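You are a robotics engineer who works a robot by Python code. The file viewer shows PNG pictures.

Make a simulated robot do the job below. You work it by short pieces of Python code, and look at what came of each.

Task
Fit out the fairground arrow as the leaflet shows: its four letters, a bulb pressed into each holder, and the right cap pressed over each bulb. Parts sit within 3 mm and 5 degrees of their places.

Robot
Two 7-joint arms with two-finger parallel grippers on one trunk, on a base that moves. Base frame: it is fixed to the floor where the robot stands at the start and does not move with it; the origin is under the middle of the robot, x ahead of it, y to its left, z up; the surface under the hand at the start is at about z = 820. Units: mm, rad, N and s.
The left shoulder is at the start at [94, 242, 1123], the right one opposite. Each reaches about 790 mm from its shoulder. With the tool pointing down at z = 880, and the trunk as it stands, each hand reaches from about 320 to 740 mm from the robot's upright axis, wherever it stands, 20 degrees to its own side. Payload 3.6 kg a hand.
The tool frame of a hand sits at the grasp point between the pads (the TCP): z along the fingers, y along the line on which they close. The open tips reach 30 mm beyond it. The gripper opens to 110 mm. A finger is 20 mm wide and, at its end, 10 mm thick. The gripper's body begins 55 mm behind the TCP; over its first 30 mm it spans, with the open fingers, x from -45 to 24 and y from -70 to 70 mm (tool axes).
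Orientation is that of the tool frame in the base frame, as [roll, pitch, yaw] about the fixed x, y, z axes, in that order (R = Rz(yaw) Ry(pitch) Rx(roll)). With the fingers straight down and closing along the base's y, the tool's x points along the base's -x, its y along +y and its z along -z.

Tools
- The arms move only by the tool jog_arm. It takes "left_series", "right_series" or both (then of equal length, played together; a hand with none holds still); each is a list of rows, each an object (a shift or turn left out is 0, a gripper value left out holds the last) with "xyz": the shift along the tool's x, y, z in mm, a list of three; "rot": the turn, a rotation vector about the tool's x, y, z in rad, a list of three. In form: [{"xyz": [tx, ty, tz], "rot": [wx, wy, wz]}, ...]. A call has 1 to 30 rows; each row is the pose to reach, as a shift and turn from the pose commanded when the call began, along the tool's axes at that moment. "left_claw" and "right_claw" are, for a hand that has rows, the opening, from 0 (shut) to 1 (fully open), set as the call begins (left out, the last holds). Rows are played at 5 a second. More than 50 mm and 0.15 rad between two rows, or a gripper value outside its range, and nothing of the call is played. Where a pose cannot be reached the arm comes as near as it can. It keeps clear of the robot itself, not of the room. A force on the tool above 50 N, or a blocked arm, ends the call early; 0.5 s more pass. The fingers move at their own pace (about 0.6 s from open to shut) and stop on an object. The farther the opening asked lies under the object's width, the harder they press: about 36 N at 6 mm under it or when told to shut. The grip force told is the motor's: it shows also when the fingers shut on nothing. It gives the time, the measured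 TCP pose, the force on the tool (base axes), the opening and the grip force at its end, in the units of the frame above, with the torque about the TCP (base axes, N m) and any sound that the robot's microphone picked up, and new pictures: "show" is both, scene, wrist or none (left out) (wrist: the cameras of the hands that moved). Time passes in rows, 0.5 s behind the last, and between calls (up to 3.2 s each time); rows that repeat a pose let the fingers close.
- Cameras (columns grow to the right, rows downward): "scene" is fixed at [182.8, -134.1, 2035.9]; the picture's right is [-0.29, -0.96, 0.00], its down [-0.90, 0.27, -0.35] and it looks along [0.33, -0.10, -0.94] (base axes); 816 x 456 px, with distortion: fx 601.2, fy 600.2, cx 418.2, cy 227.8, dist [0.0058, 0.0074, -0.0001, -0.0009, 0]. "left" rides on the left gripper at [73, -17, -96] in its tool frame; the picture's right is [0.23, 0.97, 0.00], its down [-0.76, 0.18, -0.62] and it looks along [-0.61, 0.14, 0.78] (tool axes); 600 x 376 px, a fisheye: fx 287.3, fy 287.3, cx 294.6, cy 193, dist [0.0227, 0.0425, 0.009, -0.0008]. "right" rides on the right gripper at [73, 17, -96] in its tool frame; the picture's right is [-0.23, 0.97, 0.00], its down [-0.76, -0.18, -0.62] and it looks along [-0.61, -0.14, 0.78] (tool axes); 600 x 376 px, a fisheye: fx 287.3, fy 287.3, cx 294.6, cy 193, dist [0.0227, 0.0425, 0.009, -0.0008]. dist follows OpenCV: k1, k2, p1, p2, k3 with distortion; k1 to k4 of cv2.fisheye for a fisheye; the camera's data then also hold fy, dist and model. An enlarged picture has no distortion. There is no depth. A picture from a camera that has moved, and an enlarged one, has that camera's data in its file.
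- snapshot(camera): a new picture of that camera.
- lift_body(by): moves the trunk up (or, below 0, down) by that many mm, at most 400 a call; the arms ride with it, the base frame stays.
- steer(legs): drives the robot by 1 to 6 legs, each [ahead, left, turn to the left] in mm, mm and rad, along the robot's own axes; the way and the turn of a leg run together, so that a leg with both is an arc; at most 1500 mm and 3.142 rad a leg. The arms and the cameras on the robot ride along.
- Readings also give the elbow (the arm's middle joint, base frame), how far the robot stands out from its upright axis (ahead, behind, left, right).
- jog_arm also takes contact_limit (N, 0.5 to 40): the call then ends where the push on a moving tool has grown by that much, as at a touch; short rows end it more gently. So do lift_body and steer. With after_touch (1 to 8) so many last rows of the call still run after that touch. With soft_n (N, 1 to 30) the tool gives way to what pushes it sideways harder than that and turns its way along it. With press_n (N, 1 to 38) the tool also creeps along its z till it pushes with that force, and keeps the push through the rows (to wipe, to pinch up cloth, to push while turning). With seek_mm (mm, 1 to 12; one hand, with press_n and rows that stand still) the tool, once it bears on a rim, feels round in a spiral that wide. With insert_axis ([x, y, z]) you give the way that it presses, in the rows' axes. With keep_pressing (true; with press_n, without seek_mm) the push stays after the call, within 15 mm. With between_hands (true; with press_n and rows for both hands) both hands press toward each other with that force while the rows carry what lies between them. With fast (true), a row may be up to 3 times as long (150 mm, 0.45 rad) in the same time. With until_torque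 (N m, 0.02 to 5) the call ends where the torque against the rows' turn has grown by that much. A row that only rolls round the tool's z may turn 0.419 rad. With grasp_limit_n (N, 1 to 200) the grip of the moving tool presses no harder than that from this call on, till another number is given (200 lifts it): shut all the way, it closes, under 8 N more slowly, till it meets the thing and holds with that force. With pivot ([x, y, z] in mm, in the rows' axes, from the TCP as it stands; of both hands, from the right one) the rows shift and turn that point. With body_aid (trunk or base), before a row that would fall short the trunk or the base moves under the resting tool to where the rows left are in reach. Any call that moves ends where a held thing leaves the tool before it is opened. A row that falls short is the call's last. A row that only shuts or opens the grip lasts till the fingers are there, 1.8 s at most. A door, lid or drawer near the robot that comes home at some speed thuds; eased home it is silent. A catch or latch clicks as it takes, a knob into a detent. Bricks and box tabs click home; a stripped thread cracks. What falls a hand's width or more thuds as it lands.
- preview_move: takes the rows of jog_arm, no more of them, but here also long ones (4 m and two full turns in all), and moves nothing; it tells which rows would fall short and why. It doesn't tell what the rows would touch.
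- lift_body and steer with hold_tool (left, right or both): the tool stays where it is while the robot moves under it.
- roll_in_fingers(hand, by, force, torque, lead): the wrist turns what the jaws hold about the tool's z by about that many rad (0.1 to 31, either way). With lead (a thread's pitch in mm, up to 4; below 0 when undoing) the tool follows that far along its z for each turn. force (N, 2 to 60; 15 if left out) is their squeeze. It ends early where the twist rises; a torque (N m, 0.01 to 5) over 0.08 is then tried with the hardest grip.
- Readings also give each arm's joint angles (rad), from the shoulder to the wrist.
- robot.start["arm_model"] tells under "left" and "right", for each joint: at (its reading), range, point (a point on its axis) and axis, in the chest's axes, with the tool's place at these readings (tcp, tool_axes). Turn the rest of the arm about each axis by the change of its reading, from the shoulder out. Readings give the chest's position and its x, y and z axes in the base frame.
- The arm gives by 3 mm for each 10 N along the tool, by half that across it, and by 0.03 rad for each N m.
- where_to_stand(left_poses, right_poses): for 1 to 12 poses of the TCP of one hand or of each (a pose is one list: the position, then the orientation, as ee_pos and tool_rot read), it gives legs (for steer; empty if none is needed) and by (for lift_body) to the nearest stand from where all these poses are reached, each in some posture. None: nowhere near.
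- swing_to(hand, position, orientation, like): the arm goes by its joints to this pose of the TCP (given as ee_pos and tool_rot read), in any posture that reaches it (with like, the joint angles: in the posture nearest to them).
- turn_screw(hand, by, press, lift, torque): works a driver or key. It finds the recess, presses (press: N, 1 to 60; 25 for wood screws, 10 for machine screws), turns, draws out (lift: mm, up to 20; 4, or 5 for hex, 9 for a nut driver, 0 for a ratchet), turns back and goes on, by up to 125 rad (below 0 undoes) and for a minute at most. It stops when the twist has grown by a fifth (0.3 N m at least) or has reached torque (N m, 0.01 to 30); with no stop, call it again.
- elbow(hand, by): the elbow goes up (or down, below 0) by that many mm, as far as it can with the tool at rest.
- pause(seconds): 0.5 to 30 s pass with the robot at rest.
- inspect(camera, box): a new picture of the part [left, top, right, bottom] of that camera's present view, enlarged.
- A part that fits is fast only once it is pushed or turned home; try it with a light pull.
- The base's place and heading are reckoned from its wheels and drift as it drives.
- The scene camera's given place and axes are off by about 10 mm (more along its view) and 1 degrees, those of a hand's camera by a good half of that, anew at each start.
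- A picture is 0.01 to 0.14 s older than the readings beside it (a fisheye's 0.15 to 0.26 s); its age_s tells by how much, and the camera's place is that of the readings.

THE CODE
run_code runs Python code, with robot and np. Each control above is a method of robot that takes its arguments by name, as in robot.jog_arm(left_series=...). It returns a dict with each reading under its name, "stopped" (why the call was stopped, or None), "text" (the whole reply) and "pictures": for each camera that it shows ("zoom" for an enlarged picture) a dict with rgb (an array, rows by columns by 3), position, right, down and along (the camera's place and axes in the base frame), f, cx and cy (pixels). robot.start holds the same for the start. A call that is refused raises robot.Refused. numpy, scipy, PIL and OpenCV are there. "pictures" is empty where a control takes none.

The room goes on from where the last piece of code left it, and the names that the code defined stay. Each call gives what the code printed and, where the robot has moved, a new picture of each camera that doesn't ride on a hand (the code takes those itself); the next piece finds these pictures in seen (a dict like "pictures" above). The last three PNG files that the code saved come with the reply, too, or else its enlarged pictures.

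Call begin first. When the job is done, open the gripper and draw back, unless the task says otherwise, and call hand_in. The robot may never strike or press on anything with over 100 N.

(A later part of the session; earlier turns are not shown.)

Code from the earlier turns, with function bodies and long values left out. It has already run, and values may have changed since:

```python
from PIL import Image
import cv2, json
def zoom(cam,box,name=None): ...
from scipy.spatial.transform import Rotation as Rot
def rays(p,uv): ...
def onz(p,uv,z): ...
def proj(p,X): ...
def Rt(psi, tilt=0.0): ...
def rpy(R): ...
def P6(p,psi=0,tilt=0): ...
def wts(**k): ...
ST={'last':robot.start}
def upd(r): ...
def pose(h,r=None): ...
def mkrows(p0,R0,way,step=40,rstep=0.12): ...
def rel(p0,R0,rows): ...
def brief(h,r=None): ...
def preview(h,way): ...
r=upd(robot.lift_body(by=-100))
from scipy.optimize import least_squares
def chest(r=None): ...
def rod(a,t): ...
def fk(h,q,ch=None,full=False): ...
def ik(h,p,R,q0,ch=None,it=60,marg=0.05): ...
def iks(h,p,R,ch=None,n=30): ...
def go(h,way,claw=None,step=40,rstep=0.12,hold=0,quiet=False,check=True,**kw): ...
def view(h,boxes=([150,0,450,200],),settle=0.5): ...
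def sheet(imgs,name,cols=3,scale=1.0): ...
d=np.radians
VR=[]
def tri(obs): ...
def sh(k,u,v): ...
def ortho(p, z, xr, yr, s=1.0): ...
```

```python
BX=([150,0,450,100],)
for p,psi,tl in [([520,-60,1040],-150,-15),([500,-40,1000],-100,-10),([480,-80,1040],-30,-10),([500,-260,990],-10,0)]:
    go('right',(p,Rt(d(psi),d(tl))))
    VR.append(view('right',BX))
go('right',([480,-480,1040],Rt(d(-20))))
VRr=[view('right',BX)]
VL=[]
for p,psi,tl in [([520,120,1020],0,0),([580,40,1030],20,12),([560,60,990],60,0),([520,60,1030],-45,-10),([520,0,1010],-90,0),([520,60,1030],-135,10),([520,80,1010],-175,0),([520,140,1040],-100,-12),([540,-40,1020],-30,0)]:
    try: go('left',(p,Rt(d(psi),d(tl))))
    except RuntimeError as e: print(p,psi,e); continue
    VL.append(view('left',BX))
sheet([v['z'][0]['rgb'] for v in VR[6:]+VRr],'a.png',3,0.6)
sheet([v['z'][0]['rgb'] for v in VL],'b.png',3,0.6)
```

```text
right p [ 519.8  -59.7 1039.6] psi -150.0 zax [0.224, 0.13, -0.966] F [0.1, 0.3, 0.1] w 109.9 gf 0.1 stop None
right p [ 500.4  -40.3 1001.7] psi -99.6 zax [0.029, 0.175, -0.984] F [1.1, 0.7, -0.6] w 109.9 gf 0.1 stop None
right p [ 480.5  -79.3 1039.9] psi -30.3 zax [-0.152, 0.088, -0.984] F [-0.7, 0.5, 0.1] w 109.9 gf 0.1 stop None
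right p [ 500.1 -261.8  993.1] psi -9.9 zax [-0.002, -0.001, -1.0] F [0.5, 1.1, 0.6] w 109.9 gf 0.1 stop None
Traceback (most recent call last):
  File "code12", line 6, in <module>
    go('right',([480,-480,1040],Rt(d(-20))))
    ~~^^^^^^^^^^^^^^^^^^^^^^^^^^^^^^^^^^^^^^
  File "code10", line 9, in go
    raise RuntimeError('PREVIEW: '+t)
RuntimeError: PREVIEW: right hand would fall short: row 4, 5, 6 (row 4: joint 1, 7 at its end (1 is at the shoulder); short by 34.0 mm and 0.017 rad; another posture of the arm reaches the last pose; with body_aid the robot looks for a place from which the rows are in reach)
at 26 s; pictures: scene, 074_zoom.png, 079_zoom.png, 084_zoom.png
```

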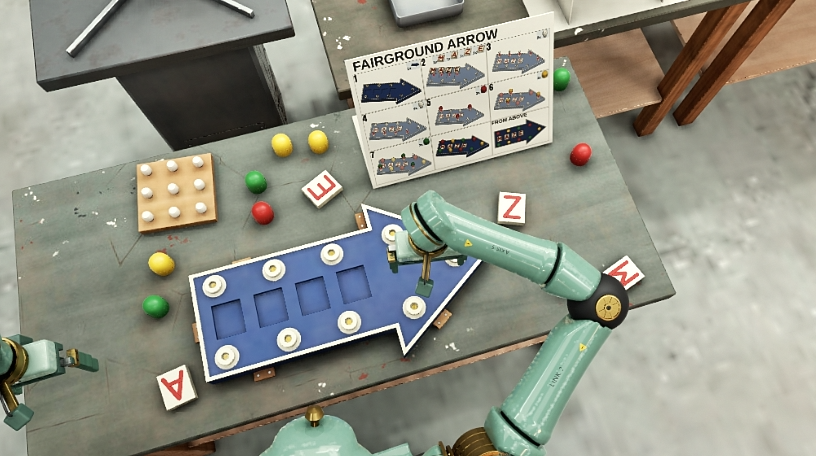

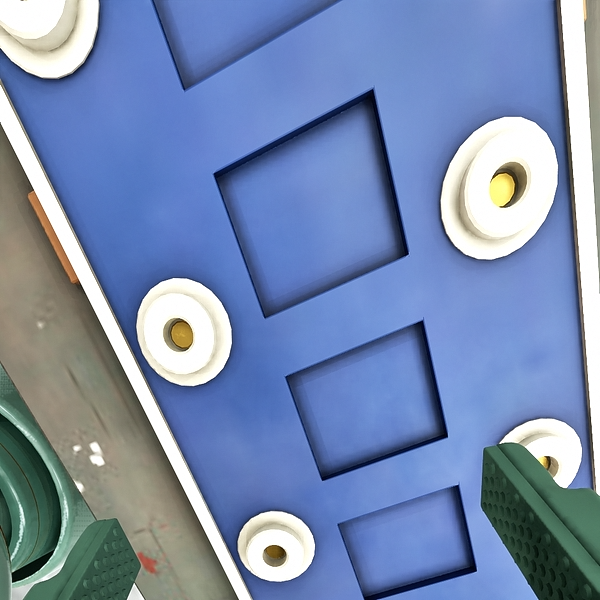

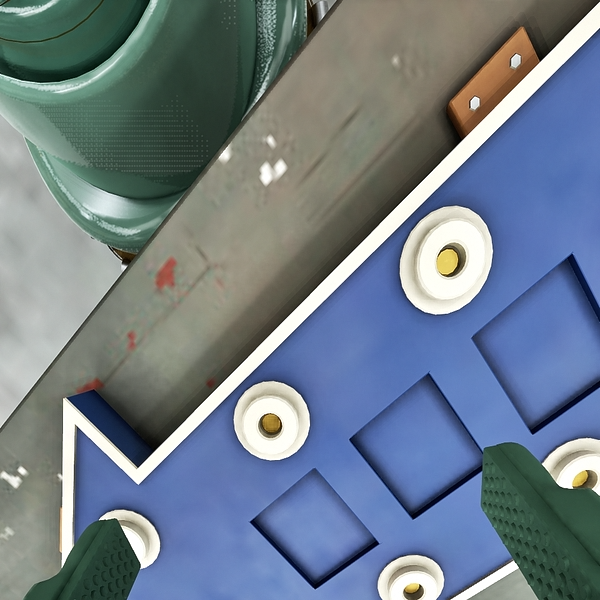

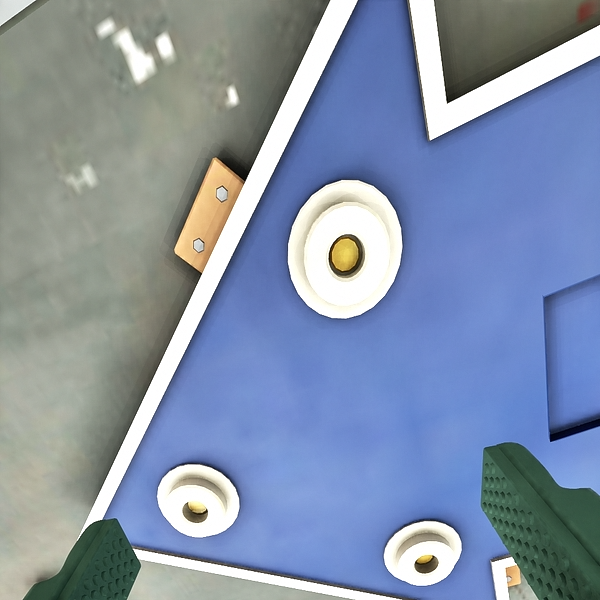

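```python
print(ST['last']['right_joint angles'],ST['last']['left_joint angles'])
for psi in [-50,-70,-90]:
    print(psi,preview('right',[([500,-300,1010],Rt(d(psi))),([520,-450,1020],Rt(d(psi)))]))
go('right',[([500,-300,1010],Rt(d(-70))),([520,-450,1020],Rt(d(-70)))])
print(ST['last']['right_joint angles'])
VRr=[view('right',BX)]
VL=[]
for p,psi,tl in [([520,120,1020],0,0),([580,40,1030],20,12),([560,60,990],60,0),([520,60,1030],-45,-10),([520,0,1010],-90,0),([520,60,1030],-135,10),([520,80,1010],-175,0),([520,140,1040],-100,-12),([540,-40,1020],-30,0)]:
    try: go('left',(p,Rt(d(psi),d(tl))))
    except RuntimeError as e: print(p,psi,e); continue
    VL.append(view('left',BX)); print(VL[-1]['q'])
sheet([v['z'][0]['rgb'] for v in VRr],'a.png',3,1)
sheet([v['z'][0]['rgb'] for v in VL],'b.png',3,0.6)
```

```text
[2.435, 0.937, -1.695, 1.887, -1.957, 2.199, -2.773] [2.962, 1.093, -2.231, 1.752, 2.875, -2.267, 1.382]
-50 every row is in reach
-70 every row is in reach
-90 every row is in reach
right p [ 519.8 -449.4 1014.7] psi -69.6 zax [0.0, 0.004, -1.0] F [-0.4, 0.4, 0.5] w 109.9 gf 0.1 stop None
[2.615, 1.168, -1.908, 1.527, -2.246, 2.438, -2.508]
left p [ 521.2  117.3 1017.7] psi 0.1 zax [-0.0, 0.003, -1.0] F [-0.1, 0.0, -0.8] w 110.1 gf 0.0 stop None
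[2.59, 0.482, -1.885, 1.676, 2.772, -1.885, 1.695]
left p [ 576.3   41.2 1033.4] psi 20.0 zax [0.196, 0.072, -0.978] F [0.2, -0.2, 0.1] w 110.1 gf 0.0 stop None
[2.58, 0.187, -1.89, 1.395, 2.62, -1.834, 2.021]
left p [561.9  59.5 989.6] psi 60.2 zax [-0.0, -0.002, -1.0] F [-0.4, -0.1, -0.3] w 110.1 gf 0.1 stop None
[2.569, 0.243, -2.023, 1.447, 2.775, -1.723, 2.583]
[520, 60, 1030] -45 PREVIEW: left hand would fall short: row 10, 11, 12, 13, 14, 15, 16 (row 10: joint 5 at its end (1 is at the shoulder); short by 3.0 mm and 0.07 rad; another posture of the arm reaches the last pose; with body_aid the robot looks for a place from which the rows are in reach)
left p [ 520.3    0.1 1009.5] psi -90.0 zax [-0.004, -0.001, -1.0] F [-0.4, -0.5, 0.2] w 110.1 gf 0.1 stop None
[2.171, 0.157, -1.346, 1.447, 2.705, -2.367, 0.674]
left p [ 520.8   58.2 1030.3] psi -135.3 zax [-0.119, -0.122, -0.985] F [0.5, -0.4, -0.2] w 110.1 gf 0.1 stop None
[2.166, 0.354, -1.292, 1.503, 2.861, -2.377, -0.182]
left p [ 518.5   82.5 1011. ] psi -175.3 zax [0.004, 0.004, -1.0] F [-0.1, 0.1, 0.1] w 110.1 gf 0.0 stop None
[2.189, 0.403, -1.372, 1.641, 2.749, -2.363, -0.869]
left p [ 519.4  139.4 1041.1] psi -99.8 zax [0.033, 0.206, -0.978] F [-0.5, 1.0, -0.1] w 110.1 gf 0.1 stop None
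[2.616, 0.433, -1.869, 1.637, 2.843, -2.168, 0.103]
left p [ 541.9  -42.7 1019.5] psi -30.1 zax [0.002, -0.0, -1.0] F [-0.5, 0.1, -0.1] w 110.1 gf 0.0 stop None
[2.436, -0.002, -1.735, 1.19, 2.784, -1.991, 1.299]
at 53 s; pictures: scene, a.png, b.png
```

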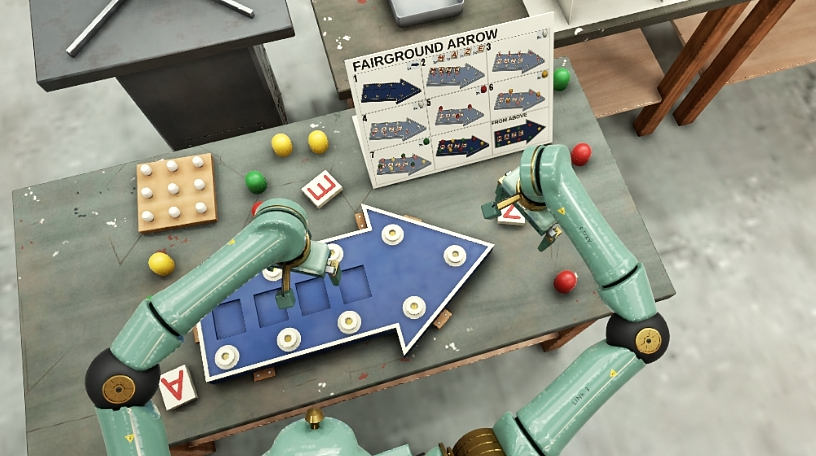

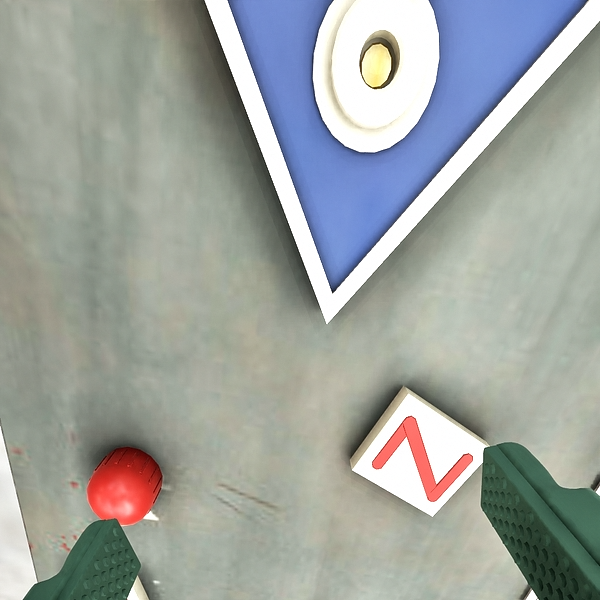

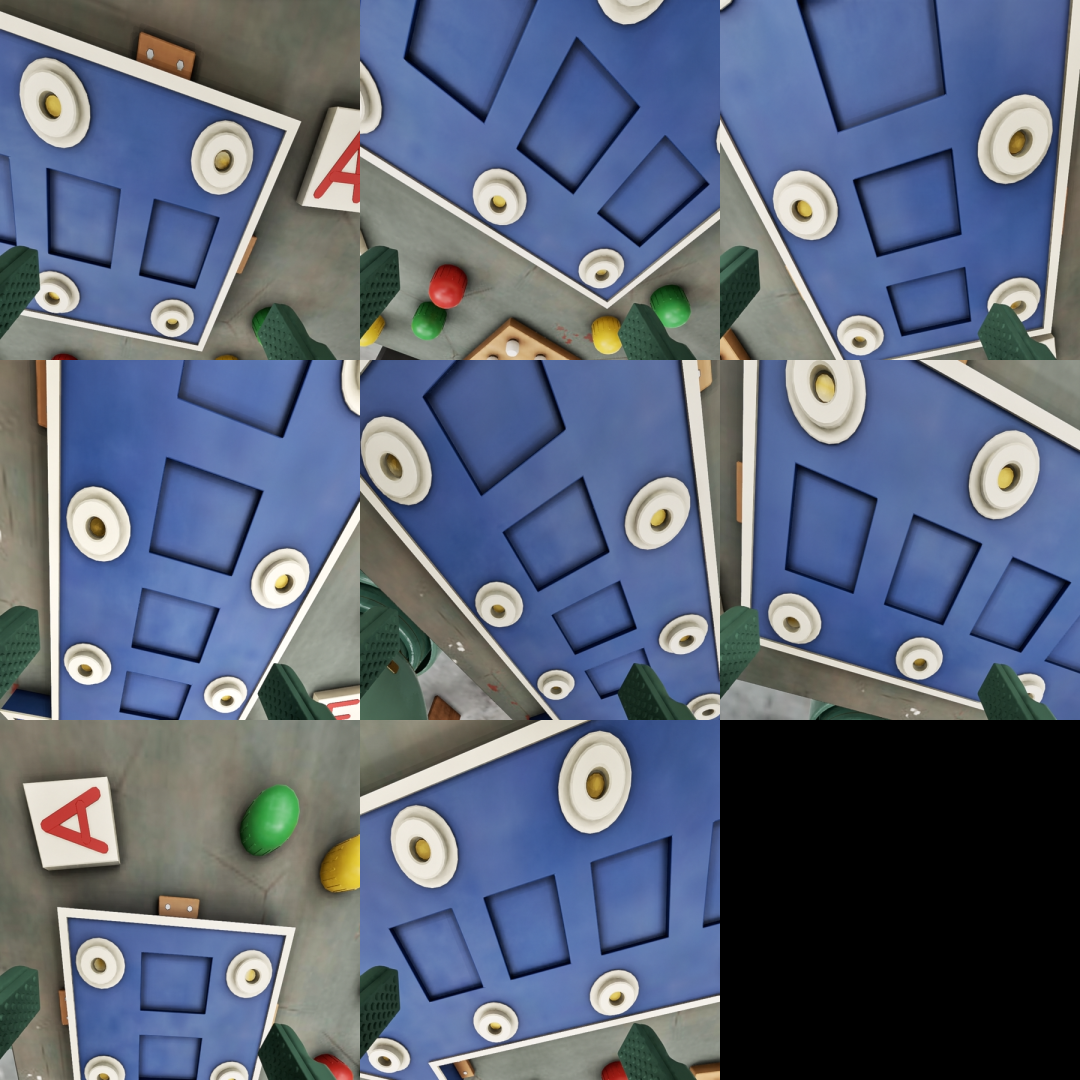

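```python
from scipy import ndimage as ndi
CAL={'left':np.zeros(6),'right':np.zeros(6)}
def corr(p,h,c=None):
    c=CAL[h] if c is None else c
    Rc=np.stack([p['right'],p['down'],p['along']],1); U,_,Vt=np.linalg.svd(Rc); Rc=U@Vt
    R2=Rc@Rot.from_rotvec(c[3:]).as_matrix()
    q=dict(p); q['position']=p['position']+Rc@c[:3]; q['right'],q['down'],q['along']=R2.T
    return q
def subpix(ch,cont,L=3.0):
    # refine contour points to steepest gradient along the normal
    c=cont.astype(float); cs=ndi.gaussian_filter1d(c,2.5,axis=0,mode='wrap')
    t=np.roll(cs,-1,0)-np.roll(cs,1,0); t/=np.linalg.norm(t,axis=1,keepdims=True)+1e-9; n=np.stack([t[:,1],-t[:,0]],1)
    s=np.arange(-L,L+.01,.25); P=c[:,None,:]+s[None,:,None]*n[:,None,:]
    v=ndi.map_coordinates(ch,[P[...,1],P[...,0]],order=1,mode='nearest')
    g=np.abs(np.gradient(v,axis=1)); w=np.clip(g-0.5*g.max(1,keepdims=True),0,None)+1e-9
    return c+((w*s).sum(1)/w.sum(1))[:,None]*n
def holder_blobs(p):
    im=p['rgb'].astype(np.float32); r,g,b=im[...,0],im[...,1],im[...,2]
    blue=(b-r>25)&(b-g>15)
    lab,n=ndi.label(~blue); out=[]
    for i,sl in enumerate(ndi.find_objects(lab)):
        m=(lab==i+1); a=m.sum()
        if a<600 or sl[0].start==0 or sl[1].start==0 or sl[0].stop==im.shape[0] or sl[1].stop==im.shape[1]: continue
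        if np.median(r[m])<140 or np.median(b[m])<130: continue
        cs=cv2.findContours(m.astype(np.uint8),cv2.RETR_EXTERNAL,cv2.CHAIN_APPROX_NONE)[0][0][:,0,:]
        if cv2.contourArea(cs)/cv2.contourArea(cv2.convexHull(cs))<0.95: continue
        out.append(subpix(r,cs)[::3])
    return out
HN=['T1','T2','T3','T4','TIP','B1','B2','B3','B4']
H0=np.array([[615,178],[613,56],[611,-68],[612,-222],[525,-335],[464,178],[461,56],[459,-68],[450,-222.]])
OBS=[]
for k,v in enumerate(VR+VRr+VL):
    p=v['z'][0]
    for c in holder_blobs(p):
        X=onz(p,c,858).mean(0); j=np.argmin(np.linalg.norm(H0-X[:2],axis=1))
        if np.linalg.norm(H0[j]-X[:2])<30: OBS.append((k,v['h'],p,j,c))
        print(k,HN[j],X[:2],end=' | ')
    print()
def silres(p,c,xy,z0,r1,h1,r2,h2):
    dd=rays(p,c); o=p['position']; res=[]
    for zz,rr in [(z0,r1),(z0+h1,r1),(z0+h2,r2)]:
        X=o[:2]+dd[:,:2]*((zz-o[2])/dd[:,2])[:,None]
        res.append(np.linalg.norm(X-xy,axis=1)-rr)
    return np.min(res,0)
def f(x):
    cal={'left':x[:6],'right':x[6:12]}; z0,r1,h1,r2,h2=x[12:17]; H=x[17:].reshape(9,2)
    return np.concatenate([silres(corr(p,h,cal[h]),c,H[j],z0,r1,h1,r2,h2) for k,h,p,j,c in OBS]+[[(h2-14)*.1,(r2-16)*.1]])
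x0=np.r_[np.zeros(12),857,24,2,16,14,H0.ravel()]
s=least_squares(f,x0,loss='soft_l1',f_scale=0.5,x_scale=np.r_[[1,1,1,.005,.005,.005]*2,np.ones(23)])
x=s.x; print('rms',np.sqrt(np.mean(s.fun**2))); print(x[:3],np.degrees(x[3:6]),x[6:9],np.degrees(x[9:12]),x[12:17]); print(x[17:].reshape(9,2))
```

```text
0 TIP [ 530.75 -330.43] | 0 T4 [ 616.65 -220.64] | 
1 T2 [615.9   37.52] | 1 T3 [611.24 -87.13] | 1 T4 [ 614.34 -220.17] | 
2 B3 [464.24 -86.61] | 2 T3 [615.27 -91.32] | 2 T4 [ 618.95 -226.79] | 
3 T4 [ 620.6  -226.52] | 3 B4 [ 456.19 -221.47] | 3 TIP [ 534.71 -338.28] | 
4 B3 [465.89 -91.57] | 4 B4 [ 454.14 -225.15] | 
5 B4 [ 449.03 -225.29] | 5 B3 [460.61 -91.89] | 
6 T2 [614.09  21.89] | 6 T3 [ 610.08 -100.2 ] | 6 B2 [465.84  26.97] | 6 B3 [461.08 -95.01] | 
7 T2 [619.38  25.24] | 7 B2 [468.66  30.  ] | 7 B3 [464.43 -93.58] | 
8 B2 [471.31  34.47] | 8 B3 [467.43 -88.61] | 
9 B4 [ 455.86 -215.03] | 9 TIP [ 535.16 -331.25] | 9 T4 [ 623.54 -220.07] | 

11 B2 [455.69  16.78] | 11 B1 [459.08 142.88] | 
12 T2 [606.83  14.33] | 12 T1 [610.57 139.6 ] | 
13 B2 [463.5   19.51] | 13 T2 [617.25  15.62] | 13 T1 [621.26 143.08] | 
14 B2 [453.47  35.57] | 14 T2 [606.35  31.7 ] | 14 B3 [449.94 -91.34] | 14 T3 [603.73 -94.88] | 
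15 T2 [611.34  34.51] | 15 B2 [458.98  38.04] | 15 T3 [608.11 -92.08] | 15 B3 [454.87 -88.55] | 
16 T2 [618.73  31.66] | 16 B1 [468.8  160.87] | 16 B2 [465.76  35.25] | 
17 B1 [455.19 154.73] | 17 T1 [607.53 150.87] | 
18 B2 [452.37  28.36] | 18 B3 [449.24 -97.59] | 18 T2 [605.92  24.27] | 18 T3 [ 603.14 -101.65] | 
rms 0.5010026525326343
[ 4.45  3.93 11.94] [ 0.25  0.83 -0.33] [-1.3  -1.48  1.42] [-0.13 -0.21 -1.38] [863.96  22.76   0.72  16.24  11.41]
[[ 611.59  146.07]
 [ 609.94   26.58]
 [ 608.28  -92.24]
 [ 613.45 -222.43]
 [ 532.09 -331.78]
 [ 467.23  147.41]
 [ 465.17   28.55]
 [ 463.44  -90.42]
 [ 453.86 -220.4 ]]
at 53 s; pictures: none, as the robot has not moved
```

```python
def circ_off(p,c,xy,*g):
    s=least_squares(lambda v:silres(p,c,xy+v[:2],g[0],g[1]+v[2],*g[2:]),[0,0,0],loss='soft_l1',f_scale=0.3)
    return s.x,np.sqrt(np.mean(s.fun**2))
for hand in ['left','right']:
    O=[o for o in OBS if o[1]==hand]
    def f(x):
        z0,r1,h1,r2,h2=x[6:11]; H=x[11:].reshape(9,2)
        return np.concatenate([silres(corr(p,h,x[:6]),c,H[j],z0,r1,h1,r2,h2) for k,h,p,j,c in O]+[[(h2-14)*.1,(r2-16)*.1],(H-H0).ravel()*1e-3])
    x0=np.r_[np.zeros(6),857,24,2,16,14,H0.ravel()]
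    s=least_squares(f,x0,loss='soft_l1',f_scale=0.5,x_scale=np.r_[[1,1,1,.005,.005,.005],np.ones(23)])
    x=s.x; print(hand,'rms',np.sqrt(np.mean(s.fun**2))); print(x[:3],np.degrees(x[3:6]),x[6:11]); print(x[11:].reshape(9,2).T)
    for k,h,p,j,c in O:
        o,e=circ_off(corr(p,h,x[:6]),c,x[11:].reshape(9,2)[j],*x[6:11]); print('  ',k,HN[j],o,'%.2f'%e)
```

```text
left rms 0.26202790425055283
[2.73 4.91 8.77] [-0.05  1.12 -0.15] [866.44  22.78   0.91  15.73  12.3 ]
[[ 611.87  610.14  608.98  612.    525.    466.87  464.77  463.24  450.  ]
 [ 144.92   26.56  -93.63 -222.   -335.    147.1    28.37  -91.33 -222.  ]]
   14 B2 [ 0.14 -0.36 -0.1 ] 0.08
   14 T2 [ 0.23 -0.35  0.09] 0.08
   14 B3 [ 0.31  0.18 -0.13] 0.11
   14 T3 [ 0.16 -0.1   0.06] 0.12
   15 T2 [-0.25  0.45  0.07] 0.07
   15 B2 [-0.33  0.4   0.01] 0.09
   15 T3 [-0.13 -0.    0.14] 0.11
   15 B3 [-0.44 -0.21  0.11] 0.14
   16 T2 [ 0.04 -0.1  -0.05] 0.07
   16 B1 [ 0.19 -0.03 -0.18] 0.08
   16 B2 [ 0.38 -0.24 -0.01] 0.09
   17 B1 [-0.16  0.03 -0.12] 0.09
   17 T1 [ 0.   -0.    0.08] 0.10
   18 B2 [-0.12  0.17  0.09] 0.07
right rms 0.4775882702682863
[-1.32 -3.47  3.35] [-0.12 -0.25 -1.2 ] [859.57  22.92   0.9   16.04  12.09]
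[[ 615.    611.49  609.09  614.12  531.96  464.    465.56  463.13  453.68]
 [ 178.     27.82  -91.94 -222.78 -332.35  178.     29.65  -90.1  -220.29]]
   0 TIP [-0.66 -0.31  0.04] 0.11
   0 T4 [-0.75 -0.82  0.02] 0.10
   1 T2 [-0.04 -0.02 -0.13] 0.10
   1 T3 [ 0.31 -0.   -0.06] 0.11
   1 T4 [ 0.07  0.69 -0.08] 0.11
   2 B3 [-0.28  0.1  -0.05] 0.08
   2 T3 [-0.28 -0.01 -0.04] 0.10
   2 T4 [0.31 0.06 0.05] 0.13
   3 T4 [-0.26 -0.01 -0.02] 0.09
   3 B4 [-0.04 -0.23  0.07] 0.10
   3 TIP [0.2  0.12 0.09] 0.11
   4 B3 [0.23 0.28 0.02] 0.08
   4 B4 [0.61 0.31 0.02] 0.10
   5 B4 [-0.83 -0.15  0.05] 0.09
   5 B3 [-1.53 -0.    0.08] 0.11
   6 B2 [ 0.2  -0.55 -0.05] 0.10
   6 B3 [ 0.69 -0.59 -0.04] 0.12
   7 B2 [-0.11  1.29  0.09] 0.08
   7 B3 [0.19 0.25 0.15] 0.09
   8 B2 [-0.02 -0.33 -0.06] 0.08
   8 B3 [ 0.69 -0.77  0.06] 0.10
   9 B4 [ 0.14  0.07 -0.03] 0.07
   9 TIP [0.44 0.12 0.07] 0.09
   9 T4 [ 0.62 -0.3   0.06] 0.13
at 53 s; pictures: none, as the robot has not moved
```

```python
def fine(h,p,R,tol=0.5,n=3,**kw):
    p=np.array(p,float)
    for i in range(n):
        pp,RR=pose(h)
        if np.linalg.norm(pp-p)<tol and np.linalg.norm(Rot.from_matrix(RR.T@R).as_rotvec())<0.006: break
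        go(h,(p,R),hold=1,quiet=True,check=(i==0 and np.linalg.norm(pp-p)>10),**kw)
    brief(h)
def down(h,dz,lim=4,step=3,dirn=(0,0,-1),**kw):
    p0,R0=pose(h); n=min(30,max(1,int(np.ceil(abs(dz)/step))))
    rows=[{'xyz':(R0.T@(np.array(dirn,float)*dz*(i+1)/n)).tolist()} for i in range(n)]
    r=upd(robot.jog_arm(**{h+'_series':rows},contact_limit=lim,**kw)); brief(h); return r
go('left',([535,-190,940],Rt(d(-30))),claw=0)
VL.append(view('left',BX))
fine('left',[535,-190,910],Rt(d(-30)))
r=down('left',28,lim=3,step=2); print(r['text'])
r=upd(robot.pause(seconds=1)); brief('left')
zt=zoom('left',[200,40,400,200],'a.png'); TOUCHL=(pose('left'),zt)
```

```text
Traceback (most recent call last):
  File "code16", line 13, in <module>
    go('left',([535,-190,940],Rt(d(-30))),claw=0)
    ~~^^^^^^^^^^^^^^^^^^^^^^^^^^^^^^^^^^^^^^^^^^^
  File "code10", line 9, in go
    raise RuntimeError('PREVIEW: '+t)
RuntimeError: PREVIEW: left hand would fall short: row 5 (row 5: joint 2 at its end (1 is at the shoulder); short by 34.0 mm and 0.0 rad; no clear posture reaches the last pose from here; it does with the base 100.0 mm ahead and 0.0 to the left; it does with the tool turned by [-0.122, -0.227, 0.0] rad about the base axes; with body_aid the robot looks for a place from which the rows are in reach)
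at 53 s; pictures: scene
```

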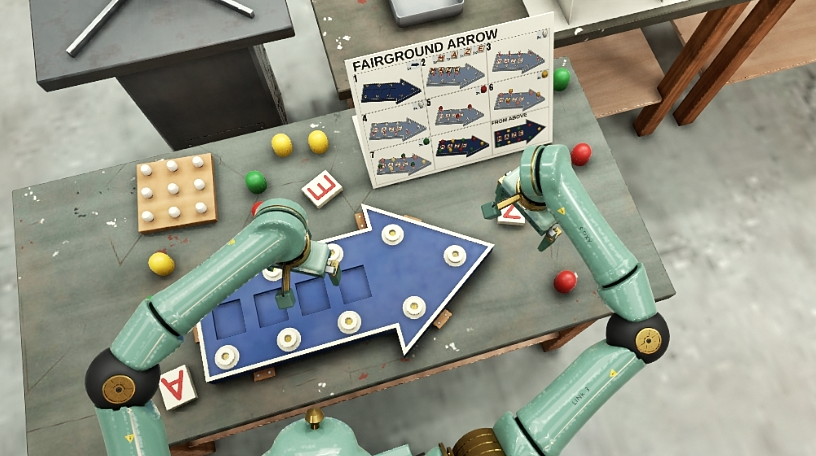

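```python
go('left',([608,86,945],Rt(d(-30))),claw=0)
VL.append(view('left',BX))
fine('left',[608,86,912],Rt(d(-30)))
r=down('left',28,lim=3,step=2); print(r['text'])
r=upd(robot.pause(seconds=1)); brief('left')
zt=zoom('left',[200,40,400,200],'a.png'); TOUCHL=(pose('left'),zt)
```

```text
left p [610.   89.5 944.5] psi -30.2 zax [-0.001, -0.001, -1.0] F [-0.4, 0.7, 0.5] w 0.0 gf 28.2 stop None
left p [606.4  86.1 911.3] psi -29.9 zax [-0.002, 0.0, -1.0] F [0.2, 0.0, 0.4] w 0.0 gf 28.2 stop None
left p [604.7  86.  889.8] psi -29.9 zax [-0.0, -0.001, -1.0] F [1.1, -0.4, 1.6] w 0.0 gf 27.8 stop stopped in row 14 (left hand): the force on the tool changed by as much as was asked; the commanded pose now lies on the row's line, as far along as the tool got
clock: 60.1
left_ee_pos: [604.7, 86.0, 889.8]
left_tool_rot: [-3.141, 0.0, 2.619]
left_wrist_force: [1.1, -0.4, 1.6]
left_wrist_torque: [0.0, -0.05, 0.02]
left_grip_width: 0.0
left_grip_force: 27.8
left_joint angles: [2.149, 0.337, -1.765, 1.393, 2.395, -1.82, 1.072]
left_elbow: [432.3, 318.3, 1093.4]
right_ee_pos: [520.6, -450.1, 1016.7]
right_tool_rot: [3.139, 0.001, 1.928]
right_wrist_force: [0.0, -0.4, -0.4]
right_wrist_torque: [0.0, -0.01, 0.0]
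right_grip_width: 109.9
right_grip_force: 0.1
right_joint angles: [2.571, 1.171, -1.874, 1.529, -2.262, 2.435, -2.505]
right_elbow: [257.1, -515.4, 1104.8]
left joints allow a turn about the tool's z of: [4.712, -2.443]
trunk travel left (down, up): [-142.0, 621.0]
robot x, y, heading: [0.4, -0.1, 0.001]
stands out: [660.0, 270.0, 388.0, 583.0]
chest position: [117.5, -0.9, 1029.3]
chest axes: [[0.9463, 0.0, -0.3234], [0.0, 1.0, 0.0002], [0.3234, -0.0002, 0.9463]]
stopped in row 14 (left hand): the force on the tool changed by as much as was asked; the commanded pose now lies on the row's line, as far along as the tool got
left p [604.7  86.  889.8] psi -29.9 zax [-0.0, -0.001, -1.0] F [1.8, -0.1, 2.5] w 0.0 gf 27.4 stop None
at 61 s; pictures: scene, a.png
```

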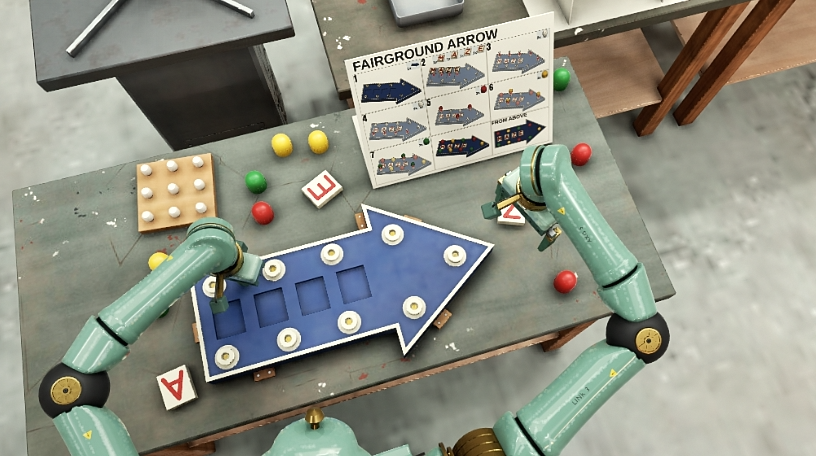

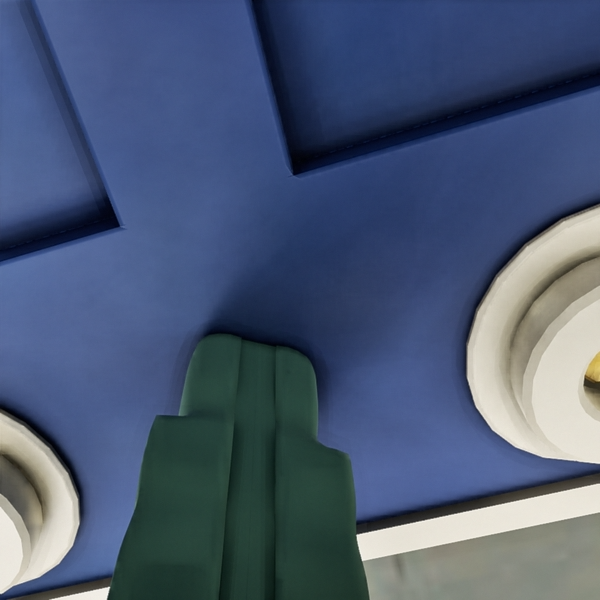

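```python
VL.append(view('left',BX))
go('left',([560,86,945],Rt(d(-30))),claw=1) if False else None
go('left',([604.7,86,945],Rt(d(-30))))
for i in range(4):
    upd(robot.pause(seconds=0.6)); brief('left')
go('left',([560,40,945],Rt(d(30))),claw=1)
for i in range(4):
    upd(robot.pause(seconds=0.6)); brief('left')
VL.append(view('left',BX))
for k in range(3):
    r=upd(robot.jog_arm(left_series=[{'xyz':[1,0,0]}]*2)); brief('left'); upd(robot.pause(seconds=1)); brief('left')
for k in range(3):
    r=upd(robot.jog_arm(left_series=[{'xyz':[-1,0,0]}]*2)); brief('left'); upd(robot.pause(seconds=1)); brief('left')
```

```text
left p [604.  84. 944.] psi -29.9 zax [-0.003, -0.001, -1.0] F [-0.1, -0.1, 0.2] w 0.0 gf 28.2 stop None
left p [604.   83.8 944. ] psi -29.9 zax [-0.002, 0.0, -1.0] F [0.3, 0.3, 0.3] w 0.0 gf 28.6 stop None
left p [604.   83.8 943.9] psi -29.9 zax [-0.002, 0.0, -1.0] F [1.2, -0.7, -0.5] w 0.0 gf 27.8 stop None
left p [604.   83.8 943.9] psi -29.9 zax [-0.002, 0.0, -1.0] F [0.2, 1.1, 0.9] w 0.0 gf 27.8 stop None
left p [604.   83.9 943.9] psi -29.9 zax [-0.002, 0.0, -1.0] F [-0.7, 1.1, 0.4] w 0.0 gf 27.9 stop None
left p [560.5  42.4 945.6] psi 29.9 zax [0.0, -0.0, -1.0] F [0.1, -0.5, 0.2] w 110.0 gf 0.0 stop None
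left p [560.5  42.5 945.6] psi 29.9 zax [0.0, -0.001, -1.0] F [0.5, 0.4, -0.5] w 110.0 gf 0.0 stop None
left p [560.6  42.5 945.5] psi 29.9 zax [0.0, -0.001, -1.0] F [0.2, 0.3, 0.0] w 110.0 gf 0.0 stop None
left p [560.6  42.5 945.6] psi 29.9 zax [0.0, -0.001, -1.0] F [0.7, -0.4, -0.4] w 110.0 gf 0.1 stop None
left p [560.5  42.5 945.6] psi 29.9 zax [0.0, -0.001, -1.0] F [0.6, 0.0, -1.0] w 110.0 gf 0.1 stop None
left p [560.   41.7 945.9] psi 29.9 zax [0.0, -0.001, -1.0] F [1.0, -0.6, 0.1] w 110.0 gf 0.1 stop None
left p [560.1  41.7 945.8] psi 29.9 zax [0.0, -0.001, -1.0] F [0.2, -0.2, 0.1] w 110.0 gf 0.0 stop None
left p [559.5  40.6 946.4] psi 29.9 zax [0.0, -0.001, -1.0] F [-0.5, 0.0, -0.3] w 110.0 gf 0.0 stop None
left p [559.5  40.6 946.4] psi 29.9 zax [0.0, -0.001, -1.0] F [0.1, 0.0, -0.5] w 110.0 gf 0.0 stop None
left p [559.5  40.6 946.4] psi 29.9 zax [0.0, -0.001, -1.0] F [-0.2, -0.1, 0.3] w 110.0 gf 0.1 stop None
left p [559.5  40.6 946.4] psi 29.9 zax [0.0, -0.001, -1.0] F [-0.1, -0.1, -0.5] w 110.0 gf 0.1 stop None
left p [559.5  40.6 946.4] psi 29.9 zax [0.0, -0.001, -1.0] F [0.6, -0.1, 0.5] w 110.0 gf 0.1 stop None
left p [559.5  40.6 946.4] psi 29.9 zax [0.0, -0.001, -1.0] F [-0.6, 0.0, 0.0] w 110.0 gf 0.1 stop None
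left p [559.4  42.7 946.6] psi 29.9 zax [-0.001, -0.001, -1.0] F [0.1, 0.2, 0.1] w 110.0 gf 0.1 stop None
left p [559.4  42.7 946.7] psi 29.9 zax [0.0, -0.001, -1.0] F [0.1, -0.1, 0.4] w 110.0 gf 0.0 stop None
left p [561.8  41.3 946.7] psi 29.9 zax [0.0, -0.001, -1.0] F [0.0, 0.3, -0.4] w 110.0 gf 0.0 stop None
left p [561.8  41.3 946.7] psi 29.9 zax [0.0, -0.001, -1.0] F [0.4, -0.3, 0.5] w 110.0 gf 0.1 stop None
at 79 s; pictures: scene, 154_zoom.png, 169_zoom.png
```

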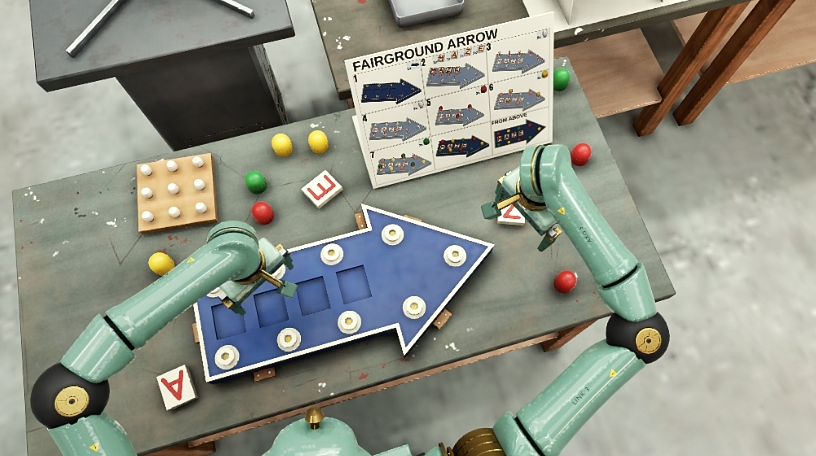

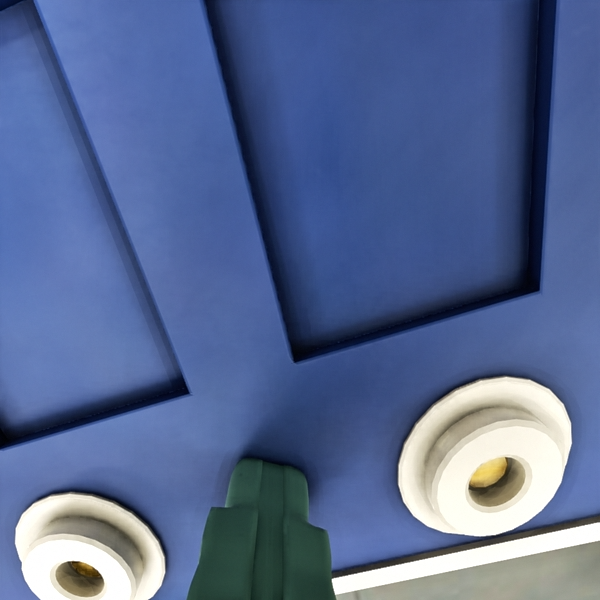

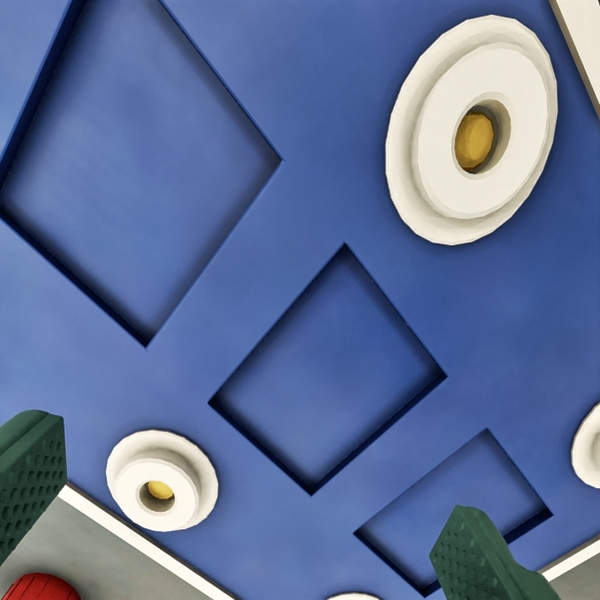

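```python
CAL['left']=np.r_[2.7,4.9,3.0,np.radians([-0.05,1.12,-0.15])]
G=(860,22.85,0.9,16,12)
def meas1(h,ref,box=BX[0]):
    p=zoom(h,box); q=dict(p)
    for k in ['position','right','down','along']: q[k]=ref[k]
    q=corr(q,h); out=[]
    for c in holder_blobs(q):
        X=onz(q,c,860).mean(0); o,e=circ_off(q,c,X[:2],*G); out.append(np.r_[X[:2]+o[:2],o[2]])
    return np.array(out)
ref=zoom('left',BX[0]); m0=meas1('left',ref); print(m0); p00=pose('left')[0]; R00=pose('left')[1]; cum=np.zeros(3)
for stp in [[1,0,0]]*3+[[-1,0,0]]*3+[[0,1,0]]*2+[[0,-1,0]]*2+[[0,0,-30],[0,0,30],[0.4,0,0],[-0.4,0,0]]:
    r=upd(robot.jog_arm(left_series=[{'xyz':stp}]*2)); upd(robot.pause(seconds=.5)); cum+=R00@np.array(stp,float)
    m=meas1('left',ref)
    print(stp,'cmd',cum,'read',pose('left')[0]-p00,'vis',(m0-m)[:,:2].ravel() if m.shape==m0.shape else None)
```

```text
[[459.71  28.98   1.5 ]
 [614.76  27.03   1.5 ]]
[1, 0, 0] cmd [-0.87 -0.5   0.  ] read [-1.   0.9 -1. ] vis [-0.83 -0.84 -1.14 -0.85]
[1, 0, 0] cmd [-1.73 -1.    0.  ] read [-2.1 -1.1 -0.2] vis [-1.66 -1.62 -2.22 -1.62]
[1, 0, 0] cmd [-2.6  -1.49  0.  ] read [-1.7  0.2 -1.4] vis [-1.99 -1.34 -2.16 -1.32]
[-1, 0, 0] cmd [-1.73 -1.    0.  ] read [-1.9  0.   0.3] vis None
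[-1, 0, 0] cmd [-0.87 -0.5   0.  ] read [-0.5 -0.1 -2.9] vis None
[-1, 0, 0] cmd [-0.  0.  0.] read [ 0.3  1.2 -1.9] vis [ 0.06  0.41 -0.98  0.44]
[0, 1, 0] cmd [-0.5   0.87 -0.  ] read [-0.8  1.5 -1.2] vis [-0.38  0.58 -1.03  0.57]
[0, 1, 0] cmd [-1.    1.73 -0.  ] read [-1.7  1.2 -0.5] vis [-1.24  1.1  -1.8   1.13]
[0, -1, 0] cmd [-0.5   0.87 -0.  ] read [-1.7  1.1 -0.6] vis [-1.24  1.08 -1.85  1.09]
[0, -1, 0] cmd [-0.  0.  0.] read [ 0.2  0.2 -0.3] vis [ 0.05 -0.41 -0.3  -0.43]
[0, 0, -30] cmd [-0.01  0.02 30.  ] read [-0.5  1.7 28.9] vis [-8.18  4.84 14.54  4.67]
[0, 0, 30] cmd [-0.  0.  0.] read [ 1.5  0.1 -1. ] vis [ 1.71 -1.62  1.25 -1.65]
[0.4, 0, 0] cmd [-0.35 -0.2   0.  ] read [ 1.3 -0.3 -1.7] vis [ 1.55 -1.55  0.62 -1.52]
[-0.4, 0, 0] cmd [-0.  0.  0.] read [ 1.2 -0.6 -1.2] vis [ 0.43 -1.29 -0.57 -1.27]
at 94 s; pictures: scene, 220_zoom.png, 223_zoom.png, 226_zoom.png
```

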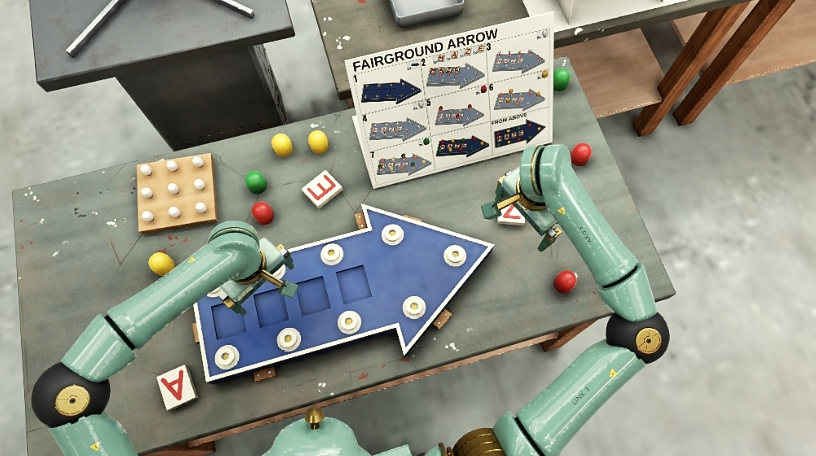

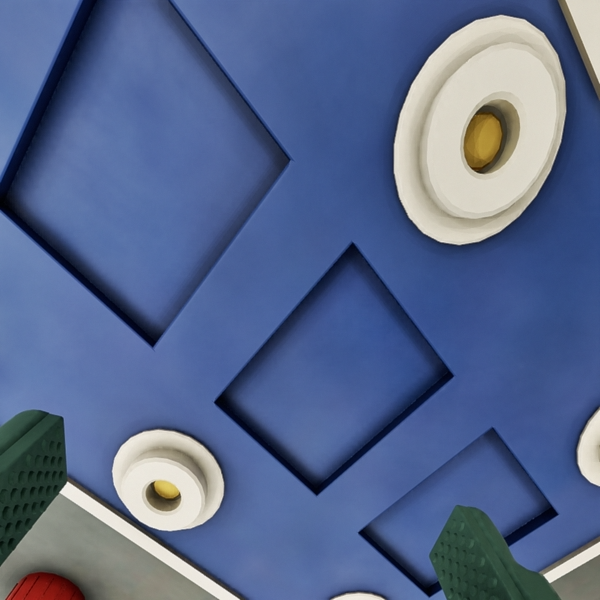

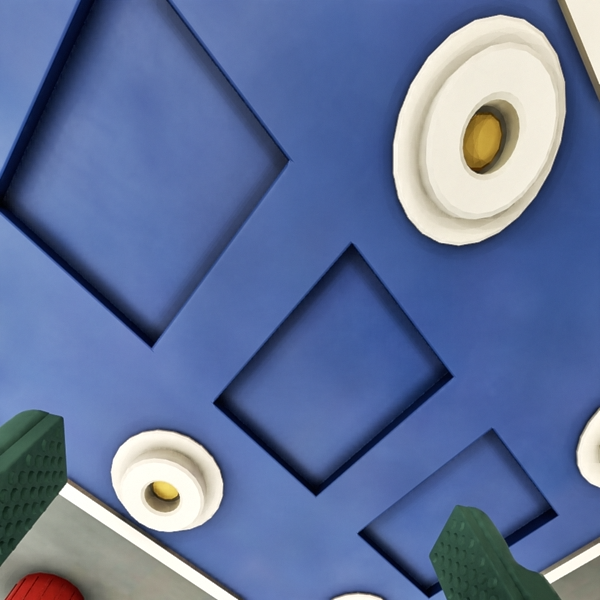

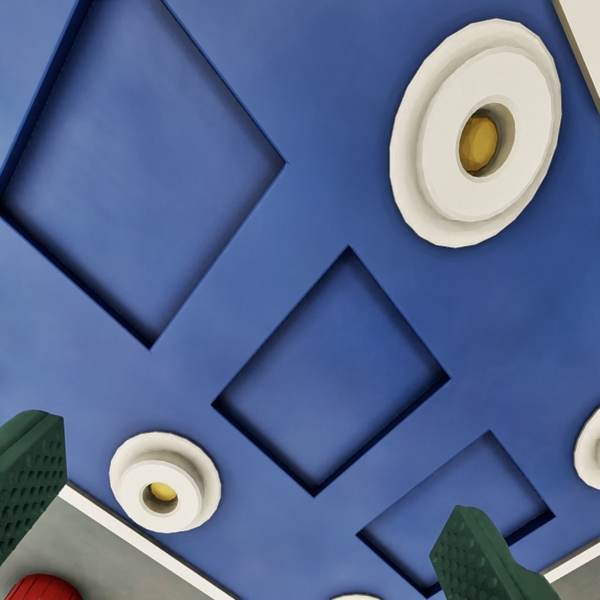

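```python
for p,psi,tl in [([560,60,950],-20,20),([540,40,960],-70,0),([530,20,950],-120,0),([500,60,960],-170,20),([540,100,960],-160,-15),([540,60,1000],-90,-20),([560,80,990],0,-15),([540,100,960],60,15)]:
    try: go('left',(p,Rt(d(psi),d(tl))),quiet=True)
    except RuntimeError as e: print(p,psi,str(e)[:120]); continue
    VL.append(view('left',BX))
go('left',[([540,150,1000],Rt(d(0))),([520,330,1000],Rt(d(0)))])
print(ST['last']['left_joint angles'])
go('right',[([520,-300,1010],Rt(d(-70)))])
for p,psi,tl in [([530,-240,950],-70,0),([530,-170,950],-20,20),([540,-150,950],-120,0),([500,-150,960],-170,20),([540,-120,960],-200,-15),([540,-140,1000],-90,-20),([560,-180,960],-30,-15),([540,-200,950],-10,0)]:
    try: go('right',(p,Rt(d(psi),d(tl))),quiet=True)
    except RuntimeError as e: print(p,psi,str(e)[:120]); continue
    VR.append(view('right',BX))
sheet([v['z'][0]['rgb'] for v in VL[-8:]+VR[-8:]],'a.png',4,0.45)
```

```text
[500, 60, 960] -170 PREVIEW: left hand would fall short: row 8 (row 8: joint 5 at its end (1 is at the shoulder); short by 6.0 mm and 0.105 
[560, 80, 990] 0 PREVIEW: left hand would fall short: row 1, 2, 3, 4, 5, 6, 7, 8, 9, 10, 11, 12, 13, 14 (row 1: joint 5 at its end (1 is 
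left p [ 519.5  332.7 1000.2] psi 0.1 zax [-0.001, -0.0, -1.0] F [-1.1, -0.1, 0.3] w 110.0 gf 0.2 stop None
[2.574, 1.025, -1.911, 1.754, 2.712, -2.178, 1.47]
right p [ 517.1 -300.5 1012. ] psi -69.9 zax [0.004, 0.0, -1.0] F [0.1, -0.4, 0.7] w 109.9 gf 0.0 stop None
at 140 s; pictures: scene, a.png
```

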